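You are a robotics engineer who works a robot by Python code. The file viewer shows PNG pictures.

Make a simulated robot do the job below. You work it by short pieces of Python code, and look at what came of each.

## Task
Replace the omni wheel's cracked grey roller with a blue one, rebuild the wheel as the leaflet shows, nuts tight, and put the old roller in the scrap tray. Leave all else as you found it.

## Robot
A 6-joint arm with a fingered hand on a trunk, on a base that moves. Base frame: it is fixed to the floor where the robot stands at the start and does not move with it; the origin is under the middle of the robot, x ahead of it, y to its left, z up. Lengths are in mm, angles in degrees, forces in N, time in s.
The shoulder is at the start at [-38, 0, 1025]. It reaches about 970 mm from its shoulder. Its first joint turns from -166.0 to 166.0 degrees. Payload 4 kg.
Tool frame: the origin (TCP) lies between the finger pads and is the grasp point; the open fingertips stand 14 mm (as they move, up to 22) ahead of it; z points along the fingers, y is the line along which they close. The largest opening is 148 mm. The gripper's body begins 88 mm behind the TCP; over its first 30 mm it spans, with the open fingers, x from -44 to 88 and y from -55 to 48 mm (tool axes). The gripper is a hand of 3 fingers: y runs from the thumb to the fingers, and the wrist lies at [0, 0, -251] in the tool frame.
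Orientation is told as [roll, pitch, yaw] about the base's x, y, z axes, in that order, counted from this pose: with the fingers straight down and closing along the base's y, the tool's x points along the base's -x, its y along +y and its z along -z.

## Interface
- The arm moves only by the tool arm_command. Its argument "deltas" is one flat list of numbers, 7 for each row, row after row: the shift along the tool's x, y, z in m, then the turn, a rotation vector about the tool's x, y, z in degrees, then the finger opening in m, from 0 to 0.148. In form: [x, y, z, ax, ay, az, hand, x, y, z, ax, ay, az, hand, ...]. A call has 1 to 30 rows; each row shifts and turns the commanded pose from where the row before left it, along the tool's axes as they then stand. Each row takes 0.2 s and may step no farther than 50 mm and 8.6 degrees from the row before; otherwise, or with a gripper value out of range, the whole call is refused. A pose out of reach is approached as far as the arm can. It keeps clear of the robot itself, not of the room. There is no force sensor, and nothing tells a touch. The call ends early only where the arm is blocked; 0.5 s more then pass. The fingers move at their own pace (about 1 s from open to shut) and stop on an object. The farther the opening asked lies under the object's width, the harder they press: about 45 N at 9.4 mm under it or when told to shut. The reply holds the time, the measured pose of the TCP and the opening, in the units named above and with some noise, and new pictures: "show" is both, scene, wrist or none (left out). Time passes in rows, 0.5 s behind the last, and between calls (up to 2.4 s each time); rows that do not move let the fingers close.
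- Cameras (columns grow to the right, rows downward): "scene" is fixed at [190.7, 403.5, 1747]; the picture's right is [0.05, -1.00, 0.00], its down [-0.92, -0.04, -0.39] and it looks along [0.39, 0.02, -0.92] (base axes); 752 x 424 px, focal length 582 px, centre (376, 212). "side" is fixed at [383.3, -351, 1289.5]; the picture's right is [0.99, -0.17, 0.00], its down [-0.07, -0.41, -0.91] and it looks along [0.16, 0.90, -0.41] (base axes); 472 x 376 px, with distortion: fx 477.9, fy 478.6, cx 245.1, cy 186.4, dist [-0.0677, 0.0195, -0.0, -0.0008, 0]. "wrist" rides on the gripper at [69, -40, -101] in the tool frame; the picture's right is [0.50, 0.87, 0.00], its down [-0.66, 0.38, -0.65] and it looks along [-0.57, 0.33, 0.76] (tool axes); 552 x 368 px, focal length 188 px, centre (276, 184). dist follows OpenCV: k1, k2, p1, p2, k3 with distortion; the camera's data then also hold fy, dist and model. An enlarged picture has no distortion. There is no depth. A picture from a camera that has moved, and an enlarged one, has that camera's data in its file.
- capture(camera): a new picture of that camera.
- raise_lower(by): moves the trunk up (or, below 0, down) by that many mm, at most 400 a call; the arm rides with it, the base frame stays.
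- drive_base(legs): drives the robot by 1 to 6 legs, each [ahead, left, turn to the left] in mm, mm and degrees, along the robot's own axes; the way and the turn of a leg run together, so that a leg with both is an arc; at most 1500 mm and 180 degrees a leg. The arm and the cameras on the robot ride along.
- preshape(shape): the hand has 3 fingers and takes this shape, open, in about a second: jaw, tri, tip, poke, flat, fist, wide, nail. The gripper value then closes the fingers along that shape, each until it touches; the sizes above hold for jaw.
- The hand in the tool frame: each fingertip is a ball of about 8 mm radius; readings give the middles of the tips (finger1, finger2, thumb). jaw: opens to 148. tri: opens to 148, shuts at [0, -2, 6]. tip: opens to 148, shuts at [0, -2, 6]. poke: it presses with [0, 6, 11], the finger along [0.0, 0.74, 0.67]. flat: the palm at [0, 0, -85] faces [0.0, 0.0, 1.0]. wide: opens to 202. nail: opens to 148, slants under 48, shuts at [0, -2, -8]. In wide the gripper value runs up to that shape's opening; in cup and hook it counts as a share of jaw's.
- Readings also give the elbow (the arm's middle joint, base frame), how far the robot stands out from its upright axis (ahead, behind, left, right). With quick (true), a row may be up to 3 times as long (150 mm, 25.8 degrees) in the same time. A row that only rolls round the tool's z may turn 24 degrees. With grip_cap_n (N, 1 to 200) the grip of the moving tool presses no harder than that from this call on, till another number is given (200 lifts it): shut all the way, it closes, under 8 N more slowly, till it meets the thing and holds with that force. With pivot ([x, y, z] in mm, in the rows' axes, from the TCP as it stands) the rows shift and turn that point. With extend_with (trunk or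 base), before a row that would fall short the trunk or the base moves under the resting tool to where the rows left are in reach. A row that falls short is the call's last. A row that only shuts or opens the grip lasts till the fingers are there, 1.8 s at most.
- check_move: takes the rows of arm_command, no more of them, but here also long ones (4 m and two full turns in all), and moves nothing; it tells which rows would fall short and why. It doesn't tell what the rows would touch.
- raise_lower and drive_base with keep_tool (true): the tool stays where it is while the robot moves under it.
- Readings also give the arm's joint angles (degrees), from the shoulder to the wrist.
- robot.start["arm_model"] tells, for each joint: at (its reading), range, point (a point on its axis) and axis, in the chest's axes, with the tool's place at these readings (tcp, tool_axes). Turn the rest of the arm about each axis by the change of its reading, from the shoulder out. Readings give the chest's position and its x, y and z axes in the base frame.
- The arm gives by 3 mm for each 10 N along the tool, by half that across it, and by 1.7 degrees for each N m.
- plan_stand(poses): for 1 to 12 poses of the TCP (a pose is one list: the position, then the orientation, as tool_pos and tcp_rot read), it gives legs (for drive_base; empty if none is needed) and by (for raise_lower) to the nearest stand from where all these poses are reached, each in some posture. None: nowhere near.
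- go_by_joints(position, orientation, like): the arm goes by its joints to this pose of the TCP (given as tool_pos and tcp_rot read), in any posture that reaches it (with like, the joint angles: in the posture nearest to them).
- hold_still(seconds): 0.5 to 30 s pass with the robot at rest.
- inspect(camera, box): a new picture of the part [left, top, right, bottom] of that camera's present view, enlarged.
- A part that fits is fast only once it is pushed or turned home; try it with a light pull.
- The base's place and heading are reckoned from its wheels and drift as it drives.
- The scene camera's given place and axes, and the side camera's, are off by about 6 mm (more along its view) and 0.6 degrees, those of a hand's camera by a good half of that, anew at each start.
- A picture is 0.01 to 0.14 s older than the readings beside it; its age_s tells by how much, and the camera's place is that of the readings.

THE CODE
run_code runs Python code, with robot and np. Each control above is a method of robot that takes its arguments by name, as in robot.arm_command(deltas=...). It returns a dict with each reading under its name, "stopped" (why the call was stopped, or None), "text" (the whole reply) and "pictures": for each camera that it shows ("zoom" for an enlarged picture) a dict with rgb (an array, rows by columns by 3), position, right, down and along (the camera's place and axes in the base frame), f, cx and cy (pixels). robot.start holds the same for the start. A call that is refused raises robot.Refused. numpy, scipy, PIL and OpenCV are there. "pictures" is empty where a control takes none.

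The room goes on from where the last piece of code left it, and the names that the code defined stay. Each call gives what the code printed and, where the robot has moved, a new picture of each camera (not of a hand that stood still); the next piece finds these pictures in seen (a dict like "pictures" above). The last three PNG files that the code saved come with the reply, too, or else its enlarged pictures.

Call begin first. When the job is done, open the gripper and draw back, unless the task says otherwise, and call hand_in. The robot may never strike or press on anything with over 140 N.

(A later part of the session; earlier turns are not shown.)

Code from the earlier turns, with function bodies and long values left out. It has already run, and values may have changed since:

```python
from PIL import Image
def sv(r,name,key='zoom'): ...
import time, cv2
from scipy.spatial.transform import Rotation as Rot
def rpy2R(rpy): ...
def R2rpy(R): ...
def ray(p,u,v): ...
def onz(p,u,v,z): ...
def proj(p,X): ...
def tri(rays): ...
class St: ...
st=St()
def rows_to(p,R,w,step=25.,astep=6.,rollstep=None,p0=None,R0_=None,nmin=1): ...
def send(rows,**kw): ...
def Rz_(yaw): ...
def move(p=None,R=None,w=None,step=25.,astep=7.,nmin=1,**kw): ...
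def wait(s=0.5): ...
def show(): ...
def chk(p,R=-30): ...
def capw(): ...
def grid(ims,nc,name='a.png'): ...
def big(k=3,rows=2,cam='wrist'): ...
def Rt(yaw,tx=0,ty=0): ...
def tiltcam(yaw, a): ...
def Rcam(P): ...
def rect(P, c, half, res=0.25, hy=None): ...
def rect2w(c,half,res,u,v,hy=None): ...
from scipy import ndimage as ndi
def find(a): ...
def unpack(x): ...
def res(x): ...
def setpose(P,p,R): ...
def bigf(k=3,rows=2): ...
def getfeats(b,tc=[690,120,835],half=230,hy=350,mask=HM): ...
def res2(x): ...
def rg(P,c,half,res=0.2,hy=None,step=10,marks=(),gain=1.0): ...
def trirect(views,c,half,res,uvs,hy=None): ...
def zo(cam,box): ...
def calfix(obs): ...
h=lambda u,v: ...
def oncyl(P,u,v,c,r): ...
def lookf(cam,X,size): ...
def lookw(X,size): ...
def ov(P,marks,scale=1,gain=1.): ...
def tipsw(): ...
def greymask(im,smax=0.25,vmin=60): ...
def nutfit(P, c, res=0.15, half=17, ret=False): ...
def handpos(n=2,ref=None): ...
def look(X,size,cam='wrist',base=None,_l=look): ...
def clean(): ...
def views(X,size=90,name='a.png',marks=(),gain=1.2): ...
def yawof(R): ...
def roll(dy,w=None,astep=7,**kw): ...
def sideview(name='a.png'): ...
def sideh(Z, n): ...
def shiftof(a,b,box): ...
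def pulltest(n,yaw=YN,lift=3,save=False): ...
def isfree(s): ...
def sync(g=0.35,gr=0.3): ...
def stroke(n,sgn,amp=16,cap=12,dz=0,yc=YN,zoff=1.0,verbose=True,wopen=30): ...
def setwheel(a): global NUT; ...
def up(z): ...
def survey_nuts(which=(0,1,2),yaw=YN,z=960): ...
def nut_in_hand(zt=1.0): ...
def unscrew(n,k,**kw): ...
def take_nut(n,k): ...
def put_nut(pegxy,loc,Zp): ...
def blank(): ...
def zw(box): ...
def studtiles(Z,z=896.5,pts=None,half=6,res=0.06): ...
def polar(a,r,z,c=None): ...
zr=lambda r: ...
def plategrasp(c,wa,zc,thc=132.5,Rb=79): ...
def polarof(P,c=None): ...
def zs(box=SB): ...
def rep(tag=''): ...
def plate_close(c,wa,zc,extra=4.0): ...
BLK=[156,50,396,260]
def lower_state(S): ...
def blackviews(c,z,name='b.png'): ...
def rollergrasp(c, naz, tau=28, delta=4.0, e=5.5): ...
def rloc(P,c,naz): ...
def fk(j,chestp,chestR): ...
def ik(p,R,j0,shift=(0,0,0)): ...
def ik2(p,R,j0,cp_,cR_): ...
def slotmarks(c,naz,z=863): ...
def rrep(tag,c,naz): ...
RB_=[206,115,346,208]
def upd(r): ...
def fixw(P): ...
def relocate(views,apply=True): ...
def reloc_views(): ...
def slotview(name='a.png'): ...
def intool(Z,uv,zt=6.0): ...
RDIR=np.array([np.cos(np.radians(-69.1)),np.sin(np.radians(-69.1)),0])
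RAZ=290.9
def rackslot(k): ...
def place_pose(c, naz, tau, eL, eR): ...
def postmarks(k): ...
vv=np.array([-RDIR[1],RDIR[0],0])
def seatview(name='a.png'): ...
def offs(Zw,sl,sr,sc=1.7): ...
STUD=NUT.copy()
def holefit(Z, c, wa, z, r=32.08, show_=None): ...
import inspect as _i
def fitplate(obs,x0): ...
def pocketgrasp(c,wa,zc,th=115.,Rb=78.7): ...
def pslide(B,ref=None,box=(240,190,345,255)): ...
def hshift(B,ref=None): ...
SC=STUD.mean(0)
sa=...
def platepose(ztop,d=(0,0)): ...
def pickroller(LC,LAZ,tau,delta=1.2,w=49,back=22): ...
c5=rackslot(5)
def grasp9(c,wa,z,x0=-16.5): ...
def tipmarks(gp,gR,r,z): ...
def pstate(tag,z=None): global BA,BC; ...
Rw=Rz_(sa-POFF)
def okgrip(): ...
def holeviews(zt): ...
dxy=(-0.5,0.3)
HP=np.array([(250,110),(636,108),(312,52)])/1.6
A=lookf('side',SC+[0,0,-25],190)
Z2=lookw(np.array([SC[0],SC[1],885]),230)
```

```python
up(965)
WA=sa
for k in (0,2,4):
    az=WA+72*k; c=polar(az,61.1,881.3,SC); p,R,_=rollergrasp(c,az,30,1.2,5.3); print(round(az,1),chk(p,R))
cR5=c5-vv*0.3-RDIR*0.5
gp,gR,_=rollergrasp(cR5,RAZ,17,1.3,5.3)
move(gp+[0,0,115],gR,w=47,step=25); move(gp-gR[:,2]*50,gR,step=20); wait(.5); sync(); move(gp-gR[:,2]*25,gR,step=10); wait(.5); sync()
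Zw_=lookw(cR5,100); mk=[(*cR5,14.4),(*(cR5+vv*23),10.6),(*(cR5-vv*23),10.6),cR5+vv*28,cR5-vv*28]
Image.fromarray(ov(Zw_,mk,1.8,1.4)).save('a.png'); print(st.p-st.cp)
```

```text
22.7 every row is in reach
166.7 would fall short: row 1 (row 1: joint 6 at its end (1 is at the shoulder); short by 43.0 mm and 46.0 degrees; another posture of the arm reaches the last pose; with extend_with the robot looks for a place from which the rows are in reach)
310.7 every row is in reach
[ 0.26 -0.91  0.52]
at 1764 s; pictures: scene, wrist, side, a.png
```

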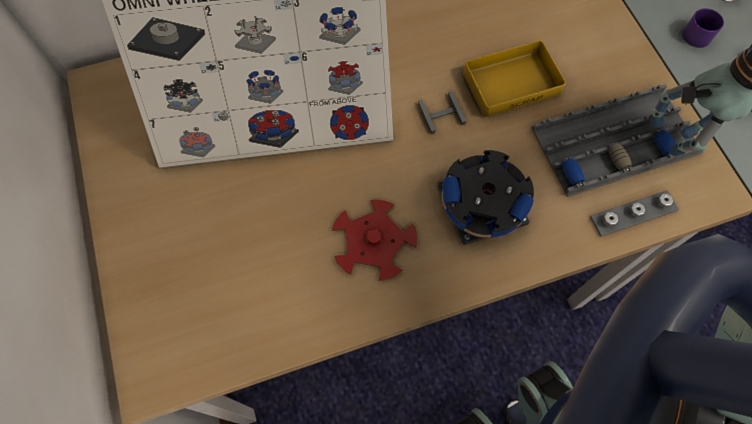

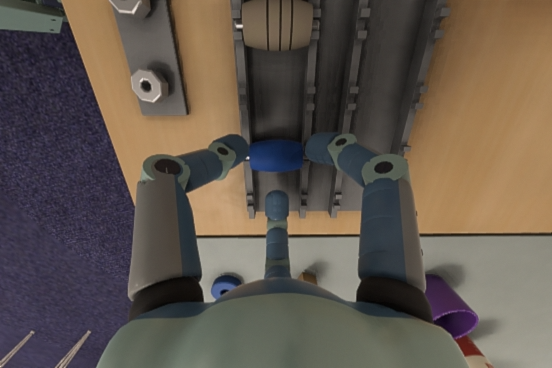

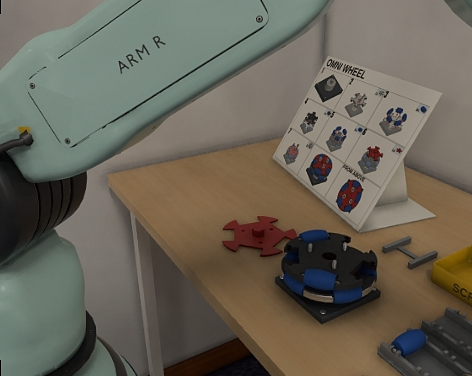

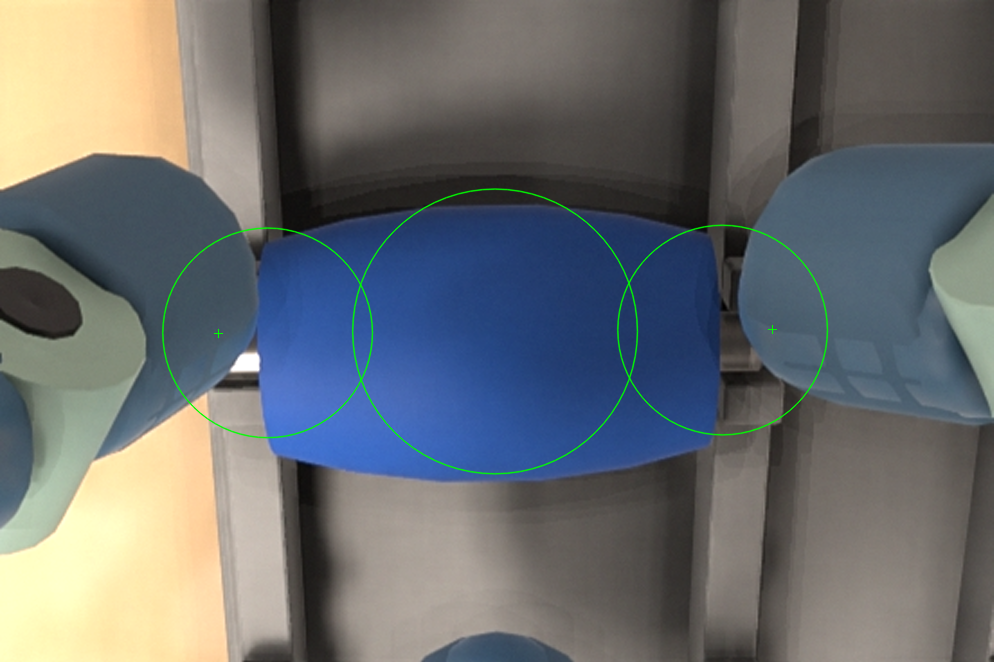

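```python
cR5=cR5+RDIR*0.7-vv*0.3
R1_=pickroller(cR5,RAZ,17,1.2,w=47,back=15)
```

```text
at w 46.3 e [0.05 1.2  0.5 ] [ 0.02 -0.09  0.28] tips [ 27.04 -21.39   7.95   1.06  23.83  -6.07 -26.66 -20.03   7.32] [31.15 31.08 30.91]
1 w 31.0 e [0.05 1.1  0.6 ] [ 0.02 -0.09  0.28] tips [ 21.71 -18.88   7.     0.42  18.67  -4.68 -20.73 -16.18   6.48] [25.27 25.66 23.82]
3 w 30.8 e [0.05 1.2  0.6 ] [ 0.02 -0.09  0.28] tips [ 20.11 -16.71   7.35   0.59  18.66  -4.28 -20.69 -16.27   6.48] [22.8  25.63 23.82]
5 w 30.1 e [0.15 1.2  0.7 ] [ 0.02 -0.09  0.28] tips [ 19.95 -16.29   7.23   0.34  18.3   -4.8  -19.57 -16.31   6.29] [22.36 25.43 22.91]
up3 w 30.1 e [ 0.15 -0.1  -2.  ] [ 0.02 -0.09  0.28] tips [ 19.49 -15.07   7.53  -0.12  19.51  -4.5  -20.03 -15.1    6.59] [22.36 25.43 22.91]
at 1772 s; pictures: scene, wrist, side, a.png
```

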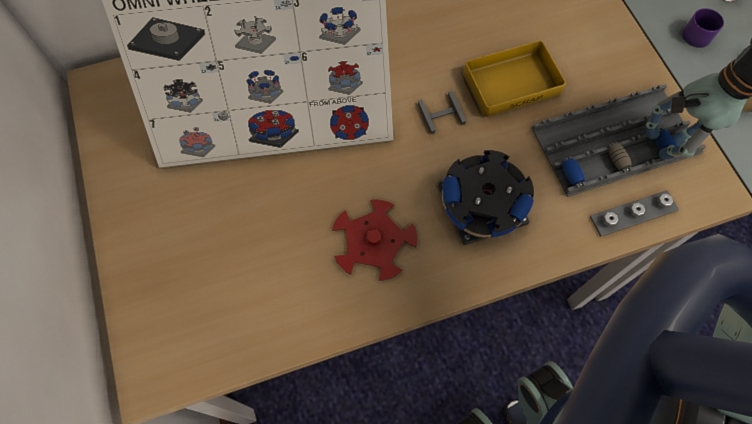

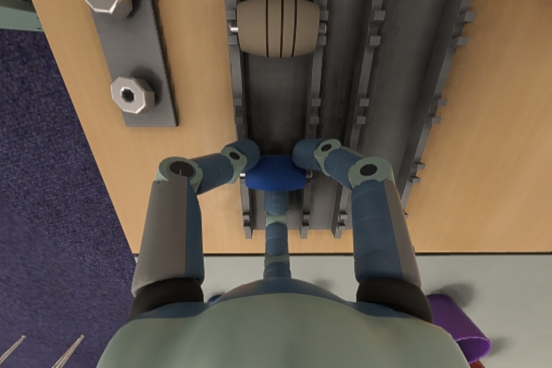

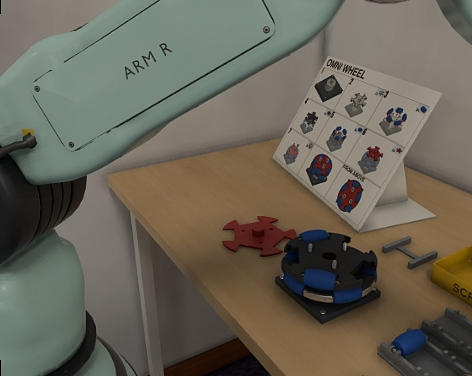

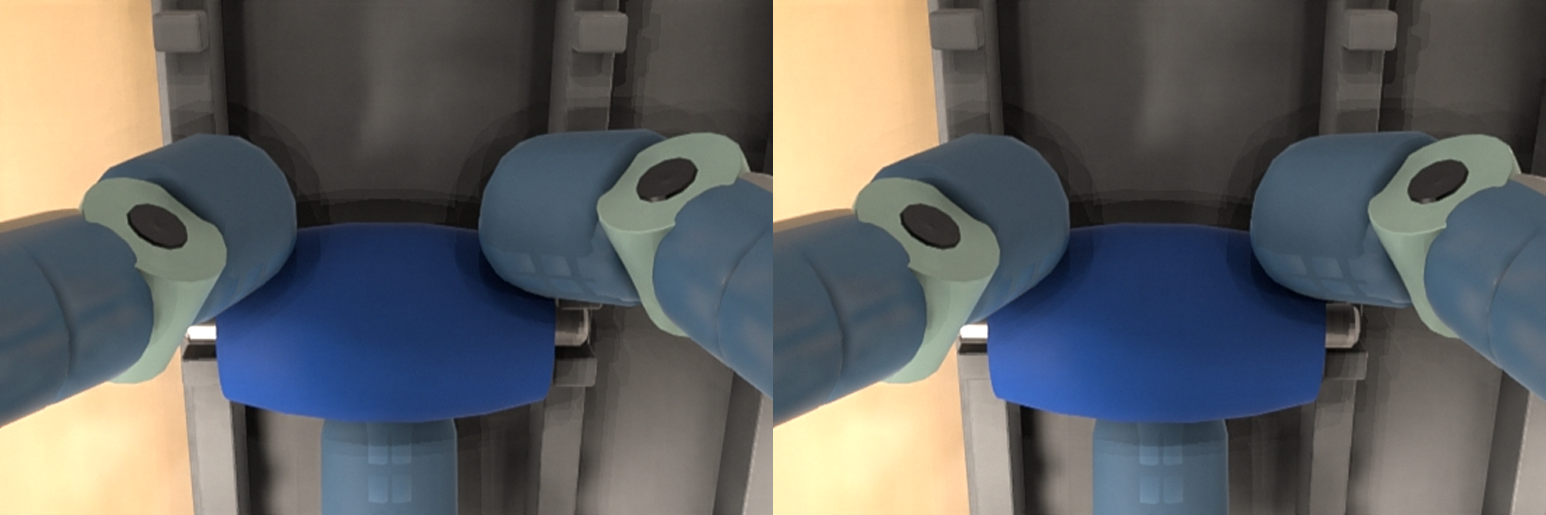

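```python
ims=[]
for k in range(4):
    move(st.cp+[0,0,3]); Rk=zw(RB_); rrep(k,cR5,RAZ); ims.append(ov(Rk,[],1.3,1.4))
grid(ims,2,'a.png')
```

```text
0 w 30.0 e [ 0.85  1.   -1.1 ] [ 0.02 -0.09  0.28] tips [ 20.53 -15.85  11.43   0.92  18.73  -0.6  -18.98 -15.88  10.49] [22.36 25.43 22.91]
1 w 30.2 e [-0.05  0.7  -0.3 ] [ 0.   -0.19  0.25] tips [ 19.59 -15.88  15.25  -0.01  18.7    3.22 -19.92 -15.92  14.25] [22.36 25.43 22.91]
2 w 30.2 e [-0.45  2.4  -1.3 ] [ 0.02 -0.09  0.28] tips [ 19.82 -17.62  17.23   0.21  16.96   5.2  -19.7  -17.65  16.29] [22.36 25.43 22.91]
3 w 30.2 e [-0.55  0.91 -0.8 ] [ 0.02 -0.09  0.28] tips [ 19.19 -16.26  20.73  -0.42  18.33   8.7  -20.33 -16.28  19.79] [22.36 25.43 22.91]
at 1774 s; pictures: scene, wrist, side, a.png
```

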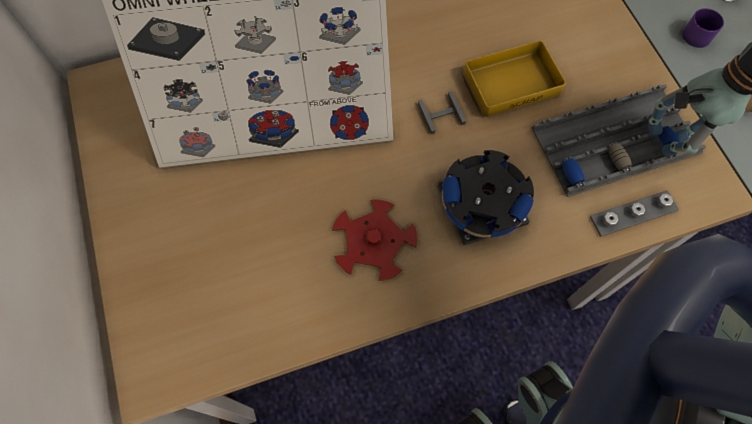

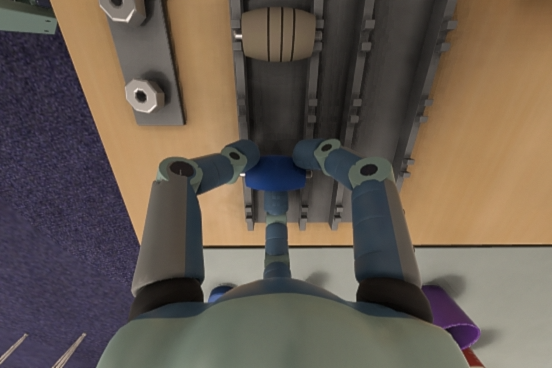

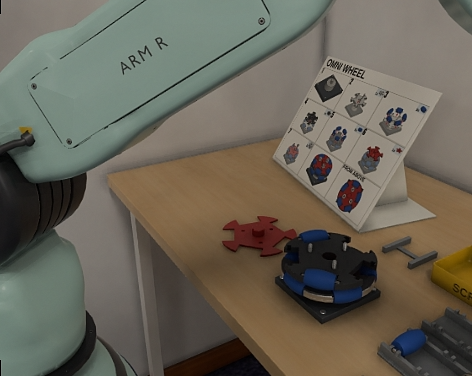

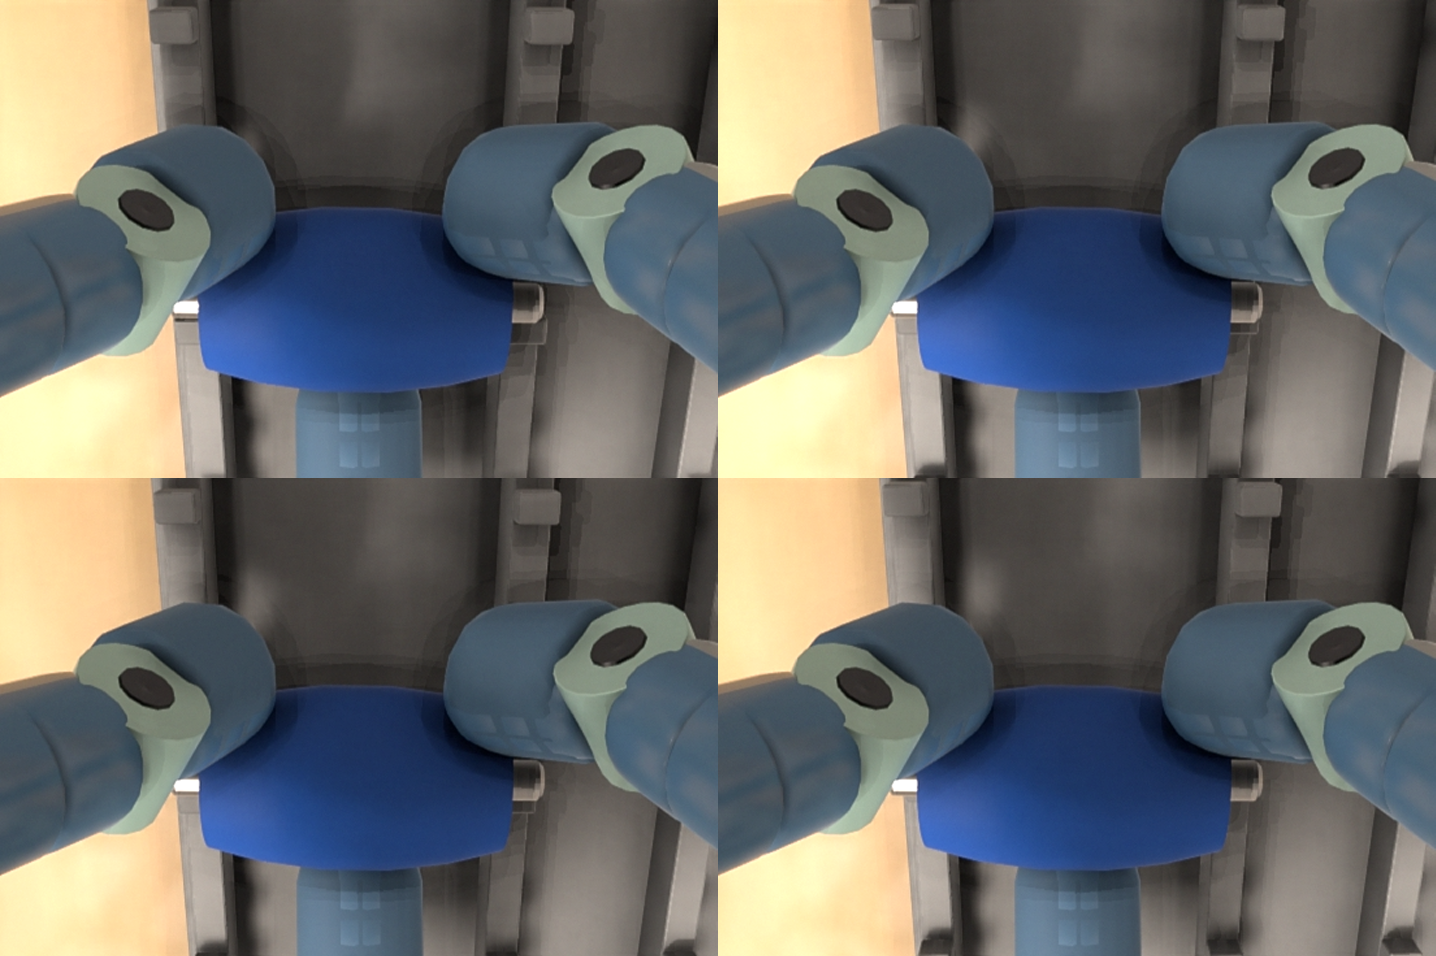

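```python
def rollerin(Z,zt=7.2,show=False):
    im=Z['rgb'].astype(int); m=(im[...,2]>im[...,0]*2.0+8)&(im[...,2]>im[...,1]*1.35)
    m=ndi.binary_opening(m,iterations=2); lab,n=ndi.label(m); m=ndi.binary_fill_holes(lab==lab[235,275])
    ys,xs=np.nonzero(m); xm=int(xs.mean()); 
    top=np.mean([np.nonzero(m[:,x])[0].min() for x in range(xm-15,xm+15)]); bot=np.mean([np.nonzero(m[:,x])[0].max()+1 for x in range(xm-15,xm+15)]); vc=(top+bot)/2
    rows=range(int(vc)+5,int(vc)+25); L=np.mean([np.nonzero(m[y])[0].min() for y in rows]); R_=np.mean([np.nonzero(m[y])[0].max()+1 for y in rows]); uc=(L+R_)/2
    off=int((R_-L)*0.42); bl=np.mean([np.nonzero(m[:,x])[0].max() for x in range(int(uc)-off-4,int(uc)-off+5)]); br=np.mean([np.nonzero(m[:,x])[0].max() for x in range(int(uc)+off-4,int(uc)+off+5)])
    sl=(br-bl)/(2*off); uc+=sl*15; h=(R_-L)/2*28.3/23.4
    print('roller px centre %.1f %.1f len %.1f dia %.1f slope %.1f deg'%(uc,vc,R_-L,bot-top,np.degrees(sl)))
    return intool(Z,(uc-h,vc-h*sl),zt),intool(Z,(uc+h,vc+h*sl),zt)
eL,eR=rollerin(Rk); print(eL,eR,np.linalg.norm(eR-eL))
def nv_(az): n=np.array([np.cos(np.radians(az)),np.sin(np.radians(az)),0]); return n,np.array([-n[1],n[0],0])
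def rectf(P,c,az,hv=40,hn=24,res=0.07,gain=1.6):
    n,v=nv_(az); U,V=np.meshgrid((np.arange(int(2*hv/res))+.5)*res-hv,(np.arange(int(2*hn/res))+.5)*res-hn)
    X=c+U[...,None]*v+V[...,None]*n; uv=proj(P,X.reshape(-1,3)).reshape(*U.shape,2).astype(np.float32)-.5
    return np.clip(cv2.remap(P['rgb'],uv[...,0],uv[...,1],cv2.INTER_CUBIC)*gain,0,255).astype(np.uint8).copy()
def seatcheck(az,c,hv=40,hn=24,res=0.07,gain=2.2):
    Z=zw([196,105,356,212]); n,v=nv_(az)
    rl=Z['hp']+Z['hR']@eL; rr=Z['hp']+Z['hR']@eR; rc=(rl+rr)/2; ax=(rr-rl)/np.linalg.norm(rr-rl)
    c0=np.array([rc[0],rc[1],885.]); im=rectf(Z,c0,az,hv,hn,res,gain)
    px=lambda a,b:(int(round((a+hv)/res)),int(round((b+hn)/res)))
    for s in(-1,1):
        for (a0,b0,a1,b1) in ((29.4,-4,29.4,4),(27,4,31.5,4),(27,-4,31.5,-4),(23.6,6,23.6,9),(23.6,-12,23.6,-17),(21,-15,26,-15)): cv2.line(im,px(s*a0,b0),px(s*a1,b1),(0,255,0),1)
    print('roller-nominal (v,n,z)',round((rc-c)@v,2),round((rc-c)@n,2),round(rc[2]-c[2],2),'yaw err %.2f tilt %.2f'%(np.degrees(ax@n),np.degrees(ax[2])),'e',(st.p-st.cp).round(1),'w',st.w)
    return im,Z
AZ=WA+288; US=polar(AZ,61.1,881.3,SC); n_,v_=nv_(AZ)
pp,pR=place_pose(US,AZ,30,eL,eR); print(chk(pp,pR))
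move(st.cp+[0,0,25],step=10); move([st.cp[0],st.cp[1],950],step=15)
move(pp+[0,0,65],pR,step=15,astep=5); move(pp+[0,0,32],pR,step=10); wait(.5); sync(); move(pp+[0,0,30],pR); wait(.5)
eL,eR=rollerin(zw(RB_))
im,Z=seatcheck(AZ,US); Image.fromarray(im).save('a.png')
Image.fromarray(ov(lookf('side',US+[0,0,12],110),[],1.6,1.4)).save('b.png')
```

```text
roller px centre 274.0 232.1 len 238.6 dia 137.9 slope 0.4 deg
[-18.79 -22.6    7.2 ] [ 8.5 26.4  7.2] 56.08157730236755
every row is in reach
roller px centre 284.9 232.0 len 221.5 dia 137.9 slope -1.6 deg
roller-nominal (v,n,z) 2.57 -1.57 28.29 yaw err -2.05 tilt 1.25 e [-0.2  2.2 -1.5] w 29.4
at 1783 s; pictures: scene, wrist, side, a.png, b.png
```

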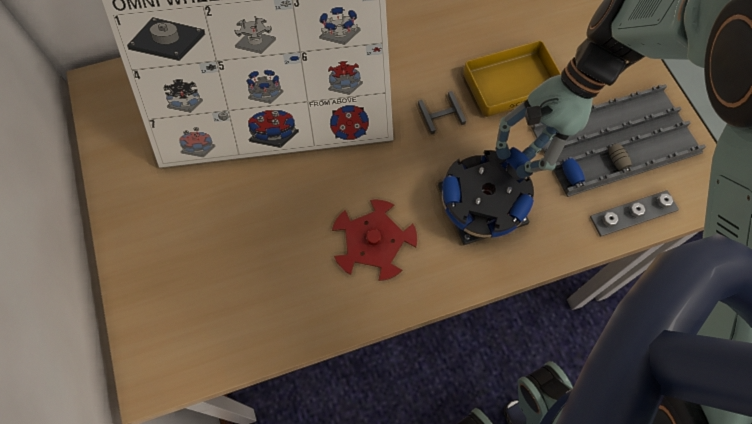

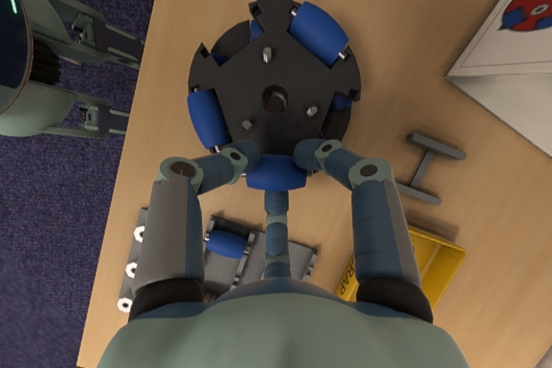

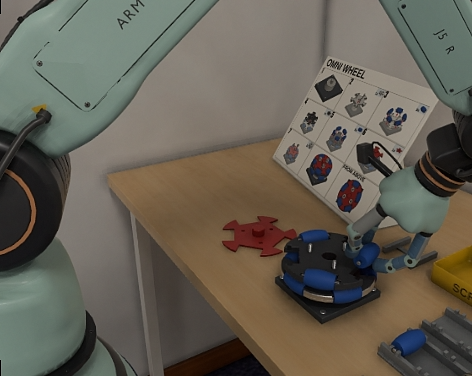

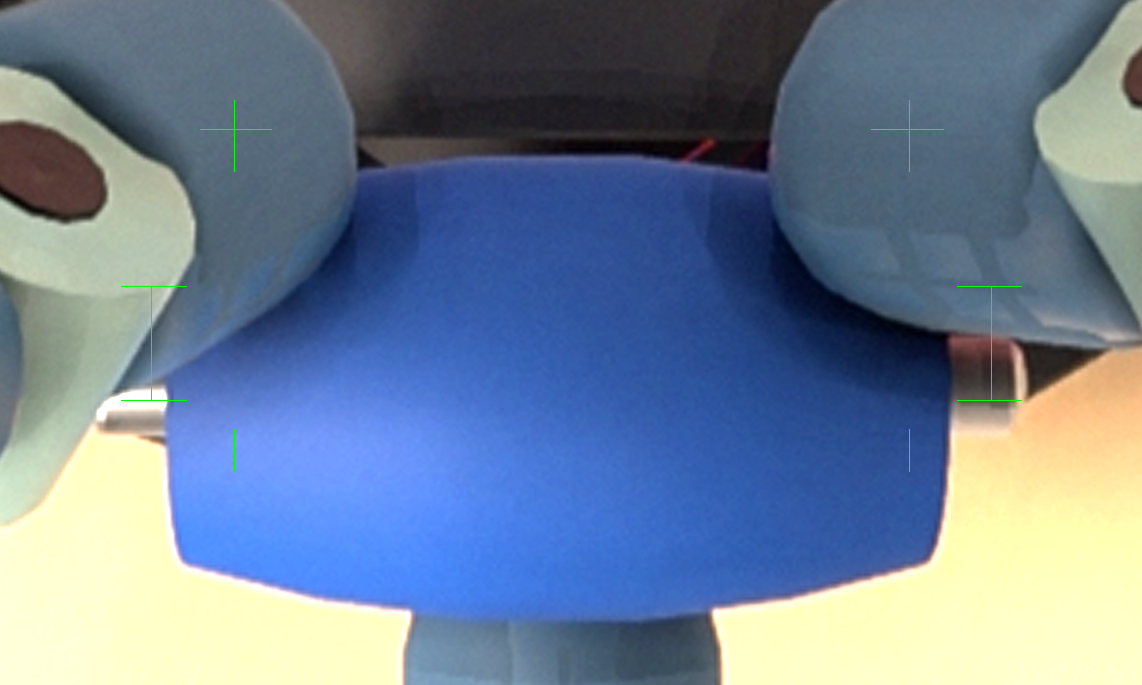

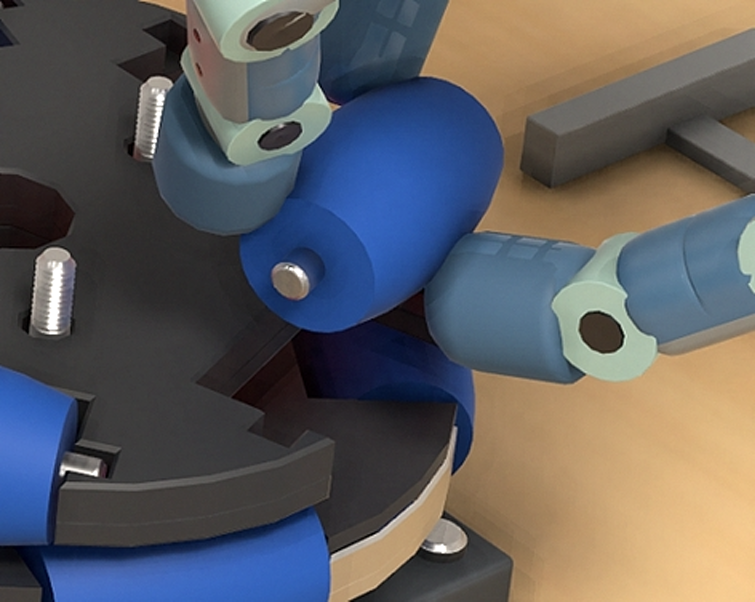

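```python
def bluemask(im):
    im=im.astype(int); return (im[...,2]>im[...,0]*1.55+10)&(im[...,2]>im[...,1]*1.3)
_src=_i.getsource(rollerin).replace("m=(im[...,2]>im[...,0]*2.0+8)&(im[...,2]>im[...,1]*1.35)","m=bluemask(im)")
exec(_src)
move(pp+[0,0,24]+n_*30,pR,step=8); wait(.5); sync(.3)
Zk=zw(RB_); eL,eR=rollerin(Zk); print(eL,eR)
Z=zw([196,60,356,200])
def pocketmarks(im,hv,hn,res,n0=0):
    px=lambda a,b:(int(round((a+hv)/res)),int(round((b+hn+n0)/res)))
    for s in(-1,1):
        for (a0,b0,a1,b1) in ((29.4,-4,29.4,4),(27,4,31.5,4),(27,-4,31.5,-4),(23.6,5,23.6,8),(23.6,-12,23.6,-17),(21,-15,26,-15)): cv2.line(im,px(s*a0,b0),px(s*a1,b1),(0,255,0),1)
    cv2.circle(im,px(0,-61.1),int(11.7/res),(0,255,0),1); return im
im=rectf(Z,US*[1,1,0]+[0,0,885]-n_*32,AZ,42,45,0.09,2.2); Image.fromarray(pocketmarks(im,42,45,0.09,32)).save('a.png')
m=bluemask(Zk['rgb']); Image.fromarray(np.where(m[...,None],Zk['rgb'],255).astype(np.uint8)).save('b.png')
```

```text
roller px centre 277.3 232.3 len 237.9 dia 140.7 slope -0.3 deg
[-18.9  -21.77   7.2 ] [ 9.06 26.66  7.2 ]
at 1785 s; pictures: scene, wrist, side, a.png, b.png
```

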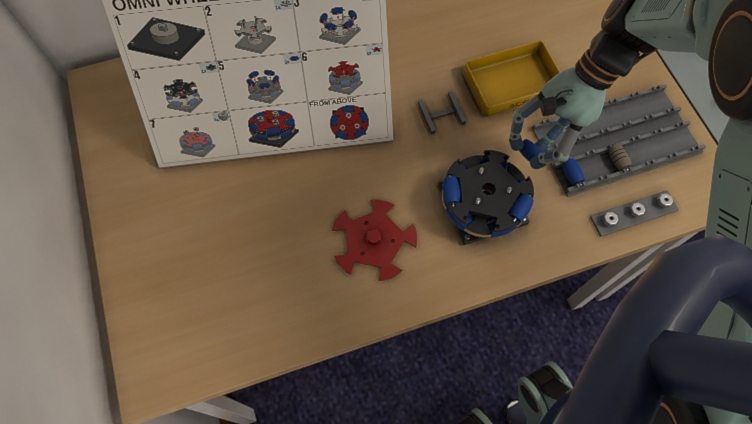

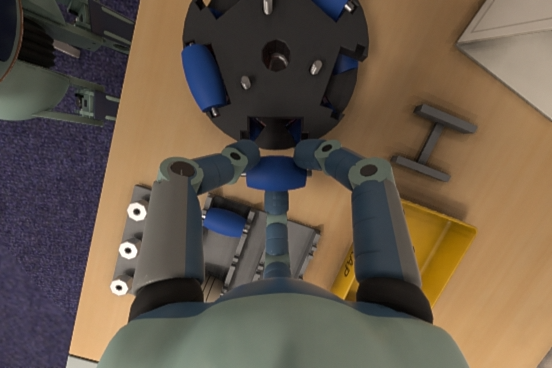

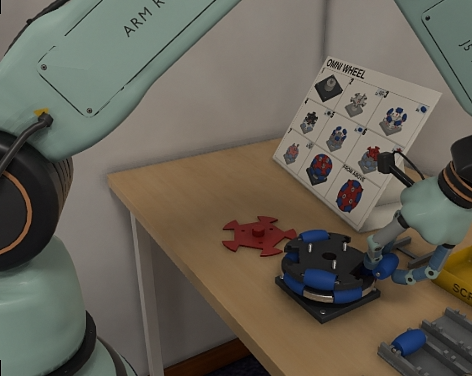

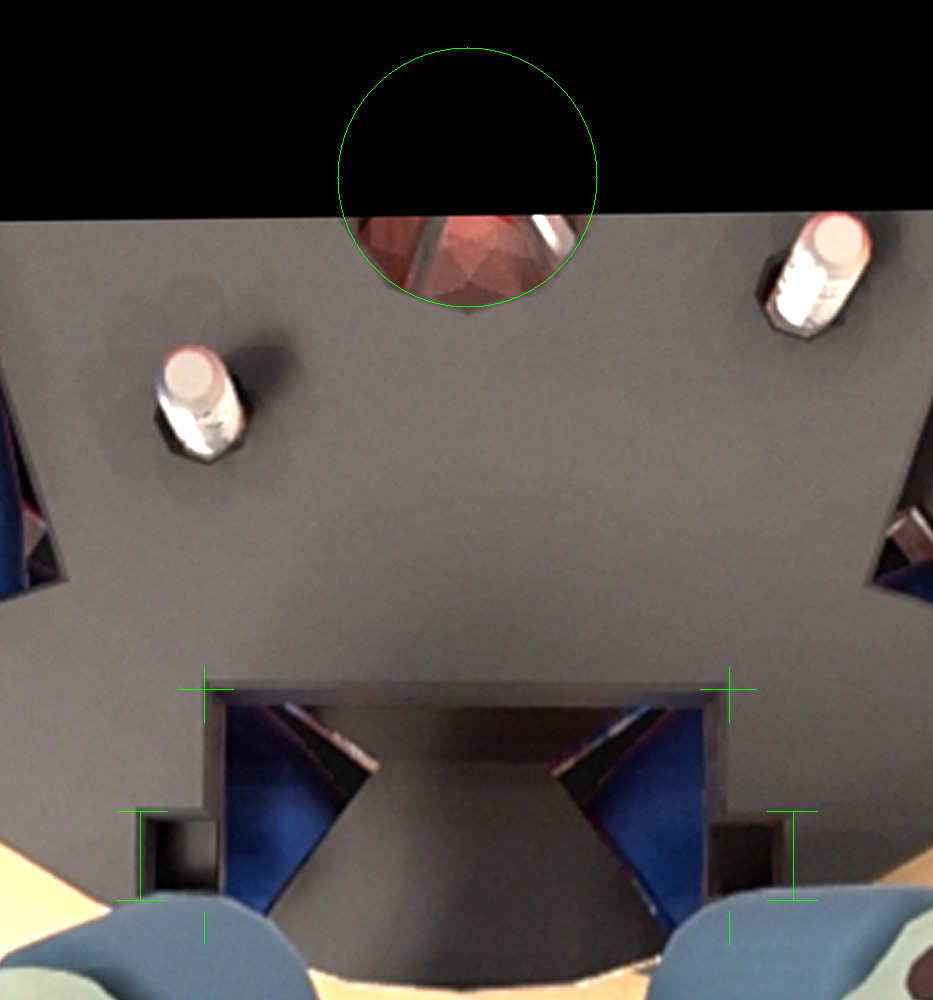

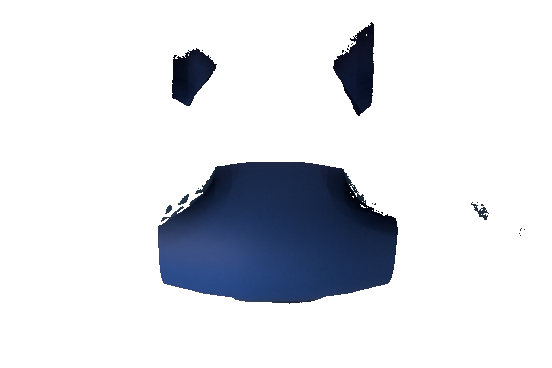

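```python
def seatcheck(az,c,hv=44,hn=45,res=0.09,gain=2.2,n0=30):
    global eL,eR
    eL,eR=rollerin(zw(RB_))
    Z=zw([186,55,366,200]); n,v=nv_(az)
    rl=Z['hp']+Z['hR']@eL; rr=Z['hp']+Z['hR']@eR; rc=(rl+rr)/2; ax=(rr-rl)/np.linalg.norm(rr-rl)
    c0=np.array([rc[0],rc[1],885.]); im=rectf(Z,c0-n*n0,az,hv,hn,res,gain); im=pocketmarks(im,hv,hn,res,n0)
    for s in(-1,1): cv2.drawMarker(im,(int(round((s*36.1+hv)/res)),int(round((-24.6+hn+n0)/res))),(0,255,0),cv2.MARKER_CROSS,41,1)
    print('roller-nominal (v,n,z)',round((rc-c)@v,2),round((rc-c)@n,2),round(rc[2]-c[2],2),'yaw err %.2f tilt %.2f'%(np.degrees(ax@n),np.degrees(ax[2])),'e',(st.p-st.cp).round(1),'w',st.w)
    return im,Z
pp,pR=place_pose(US-v_*0.3,AZ+0.2,30,eL,eR)
move(pp+[0,0,24],pR,step=8); move(pp+[0,0,17],pR,step=4); wait(.5); sync(.3); move(pp+[0,0,17],pR); wait(.5)
im,Z=seatcheck(AZ,US); Image.fromarray(im).save('a.png')
Image.fromarray(ov(lookf('side',US+[0,0,8],90),[],1.6,1.5)).save('b.png')
```

```text
roller px centre 277.7 232.0 len 239.1 dia 141.6 slope -0.7 deg
roller-nominal (v,n,z) -0.0 -0.16 16.81 yaw err -0.51 tilt -0.05 e [ 0.5  0.6 -0.6] w 30.4
at 1789 s; pictures: scene, wrist, side, a.png, b.png
```

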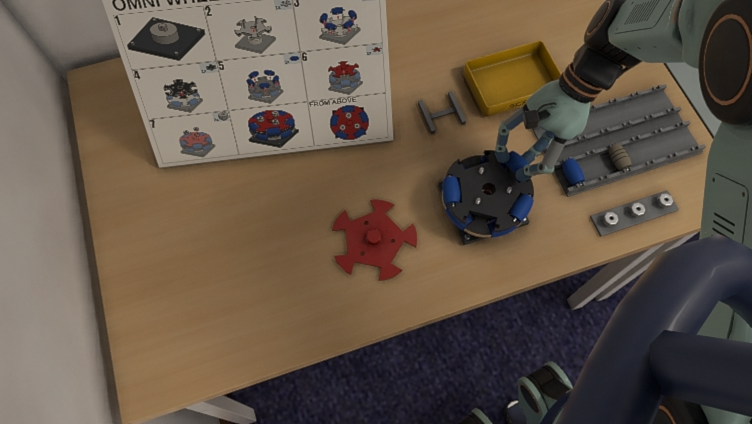

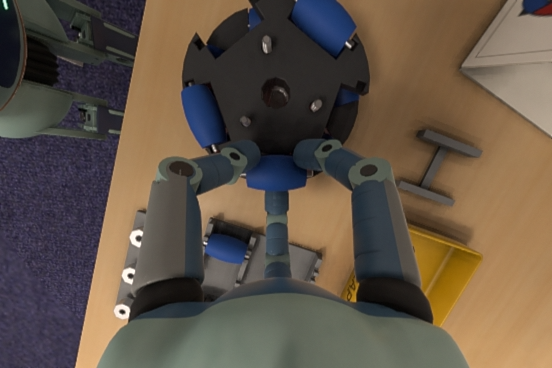

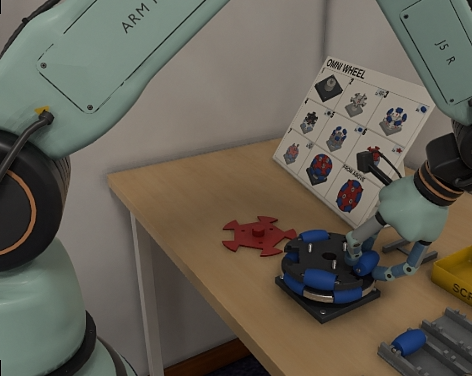

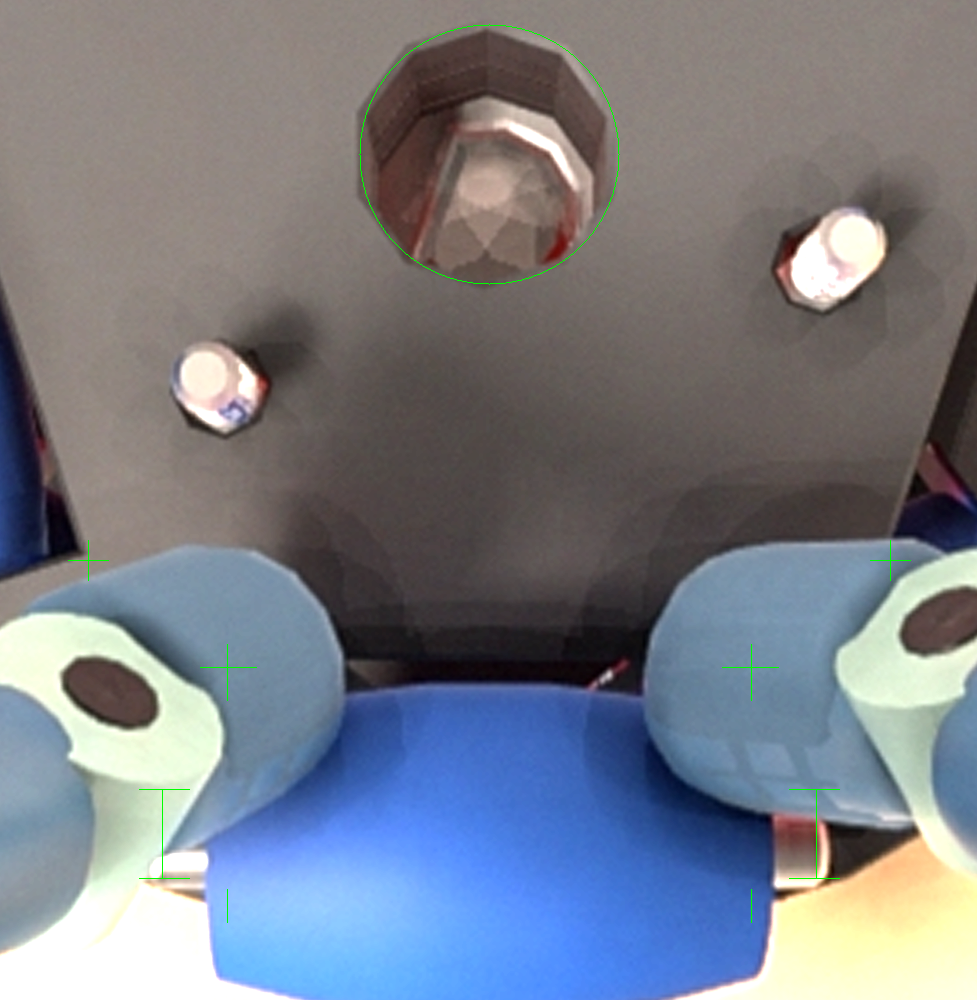

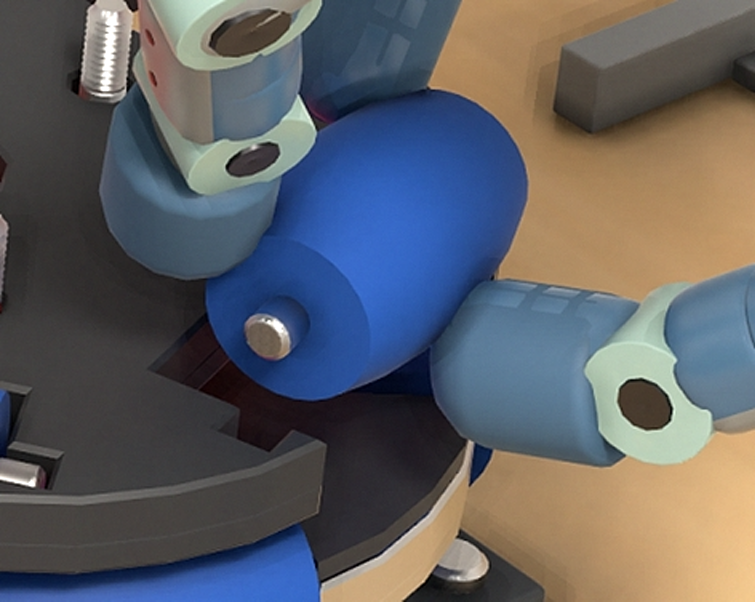

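```python
def lower_roller(steps,US,AZ,side=True):
    ims=[]; e0=(eL.copy(),eR.copy())
    for dz in steps:
        move(st.cp-[0,0,dz],step=3); Zk=zw(RB_); a,b=rollerin(Zk); rc=st.p+st.R@((a+b)/2)
        dl=np.linalg.norm(a-e0[0]); dr=np.linalg.norm(b-e0[1]); print('  z %.1f'%(rc[2]-US[2]),'moved',round(dl,2),round(dr,2),'e',(st.p-st.cp).round(1),'w',st.w,'tips z',(tipsw()[:,2]).round(1))
        if max(dl,dr)>0.9 or (st.p-st.cp)[2]>2: print('contact'); break
    ims=[ov(Zk,[],1.5,1.8),ov(lookf('side',US+[0,0,5],90),[],1.5,1.6)]
    grid(ims,2,'a.png')
move(st.cp-v_*0.5-n_*0.3)
lower_roller([2,2,2,2,2],US,AZ)
```

```text
roller px centre 277.8 232.4 len 239.9 dia 140.9 slope -0.9 deg
  z 15.9 moved 0.25 0.11 e [1. 1. 1.] w 30.4 tips z [906.3 887.1 907.5]
roller px centre 277.9 232.5 len 240.0 dia 141.1 slope -0.9 deg
  z 13.8 moved 0.28 0.15 e [0.4 0.9 0.9] w 30.4 tips z [904.2 885.  905.4]
roller px centre 277.9 232.4 len 240.2 dia 140.9 slope -0.9 deg
  z 11.1 moved 0.26 0.17 e [-0.2  1.   0.2] w 30.4 tips z [901.5 882.3 902.7]
roller px centre 278.8 232.1 len 240.1 dia 141.2 slope -1.2 deg
  z 10.3 moved 0.37 0.42 e [-0.4 -0.   1.3] w 30.8 tips z [900.6 883.4 901.7]
roller px centre 278.2 232.4 len 240.7 dia 141.1 slope -1.1 deg
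  z 7.4 moved 0.4 0.32 e [0.9 0.1 0.4] w 30.8 tips z [897.7 880.5 898.8]
at 1792 s; pictures: scene, wrist, side, a.png
```

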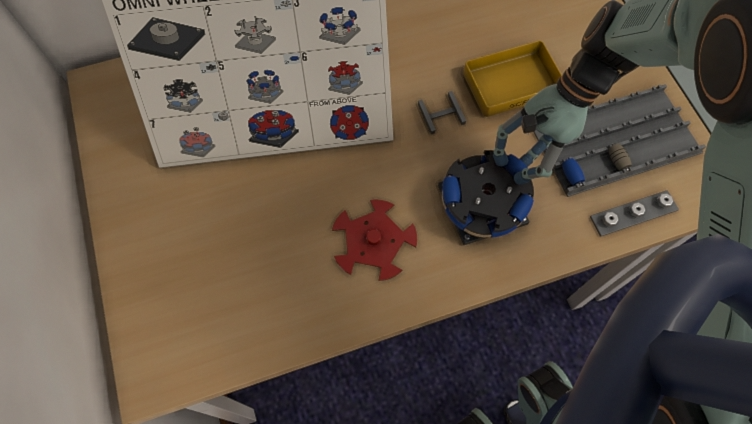

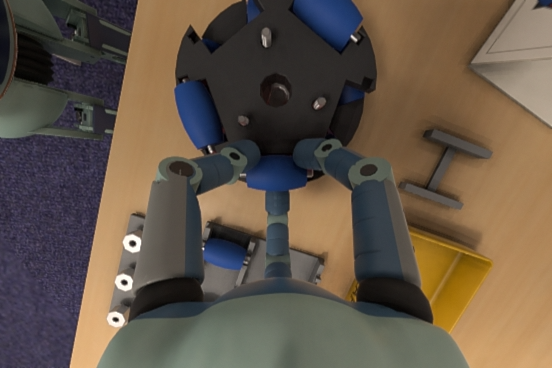

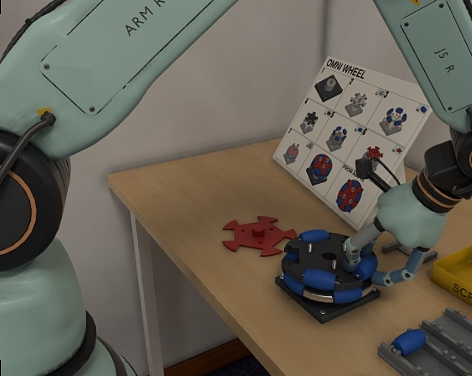

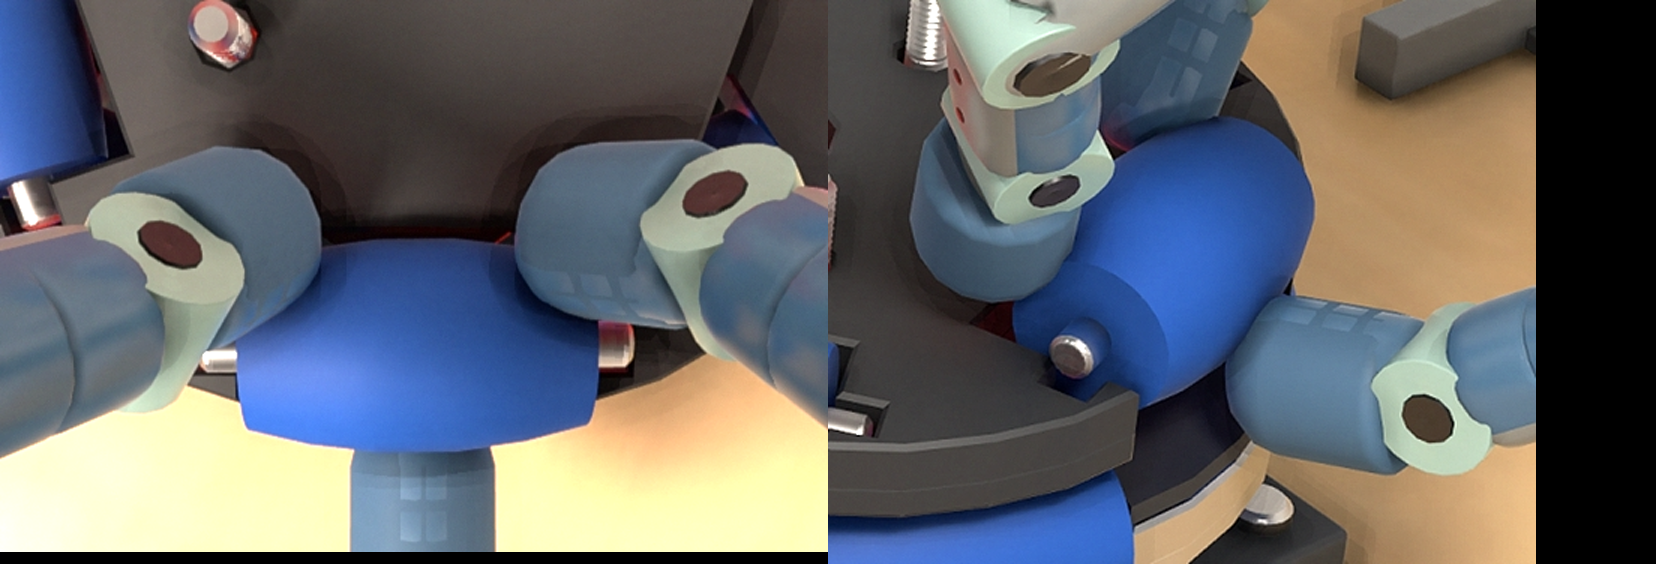

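```python
lower_roller([2,1.5,1.2],US,AZ)
```

```text
roller px centre 277.7 232.3 len 241.1 dia 141.1 slope -0.9 deg
  z 6.3 moved 0.35 0.24 e [0.2 1.3 1.3] w 30.8 tips z [896.6 878.6 897.7]
roller px centre 277.2 232.6 len 241.2 dia 140.7 slope -0.7 deg
  z 3.8 moved 0.42 0.21 e [ 1.4 -0.3  0.4] w 30.7 tips z [894.2 876.2 895.3]
roller px centre 277.4 233.1 len 241.3 dia 140.4 slope -0.5 deg
  z 3.6 moved 0.37 0.46 e [1.5 1.3 1.4] w 30.8 tips z [894.1 876.  895.1]
at 1793 s; pictures: scene, wrist, side, a.png
```

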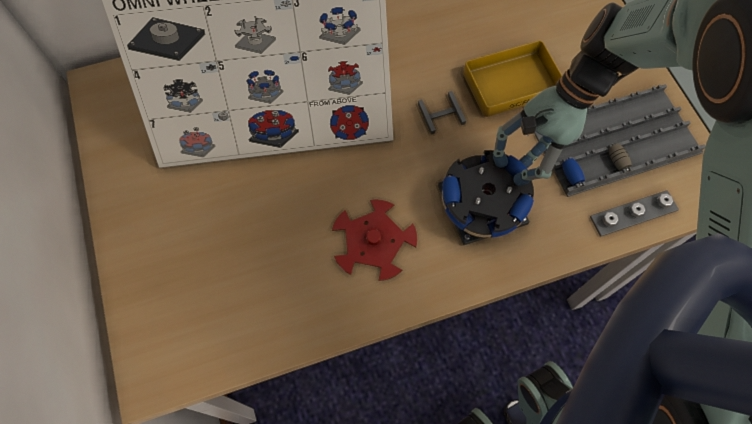

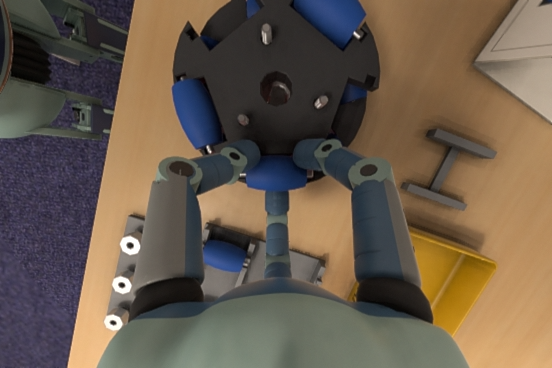

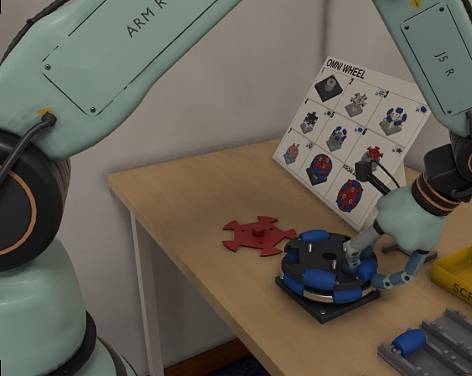

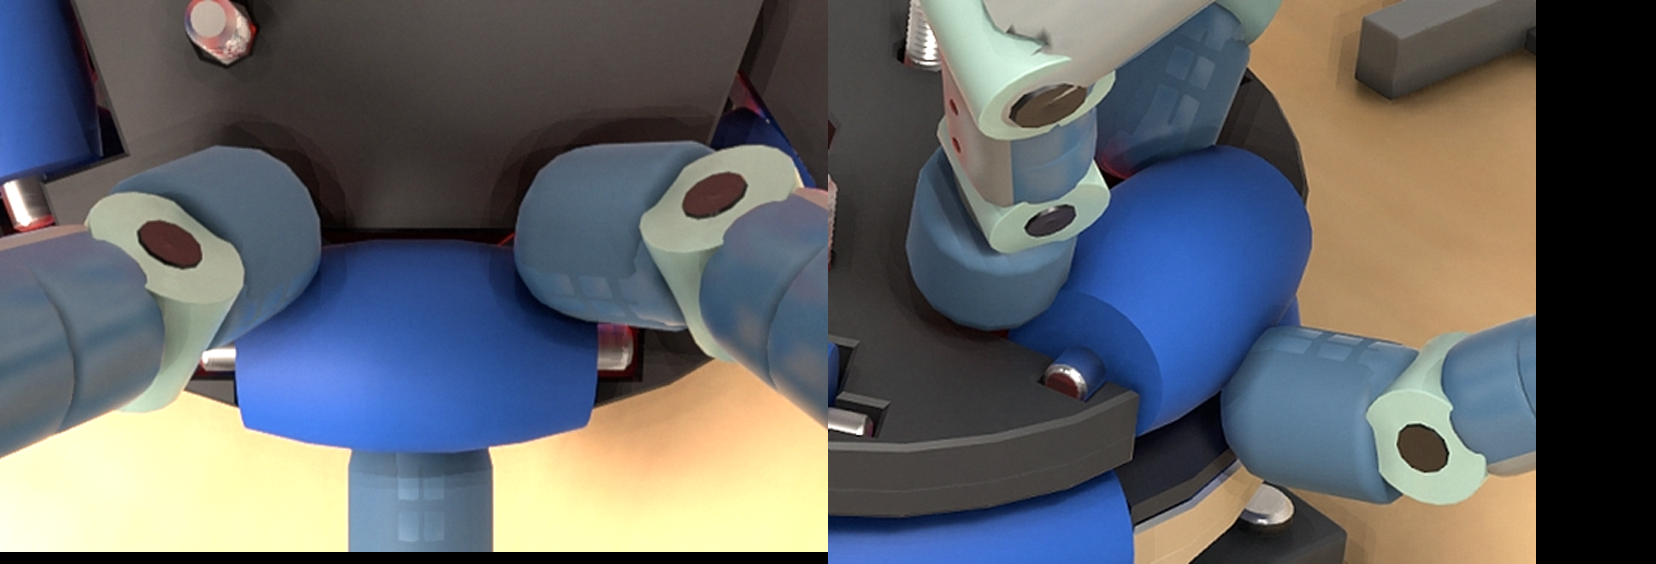

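```python
move(st.cp-[0,0,0.7]); move(w=46); wait(.5); rrep('open',US,AZ)
move(st.cp-st.cR[:,2]*12,step=4); move(st.cp-st.cR[:,2]*33,step=10)
grid([ov(lookw(US,100),[],1.5,1.8),ov(lookf('side',US+[0,0,5],90),[],1.5,1.6)],2,'a.png')
```

```text
open w 46.4 e [0.45 1.15 0.76] [-0.19  0.25 -0.11] tips [ 27.87 -18.45  14.41   0.65  20.91  -8.62 -25.79 -17.54  13.88] [31.49 29.84 30.2 ]
at 1798 s; pictures: scene, wrist, side, a.png
```

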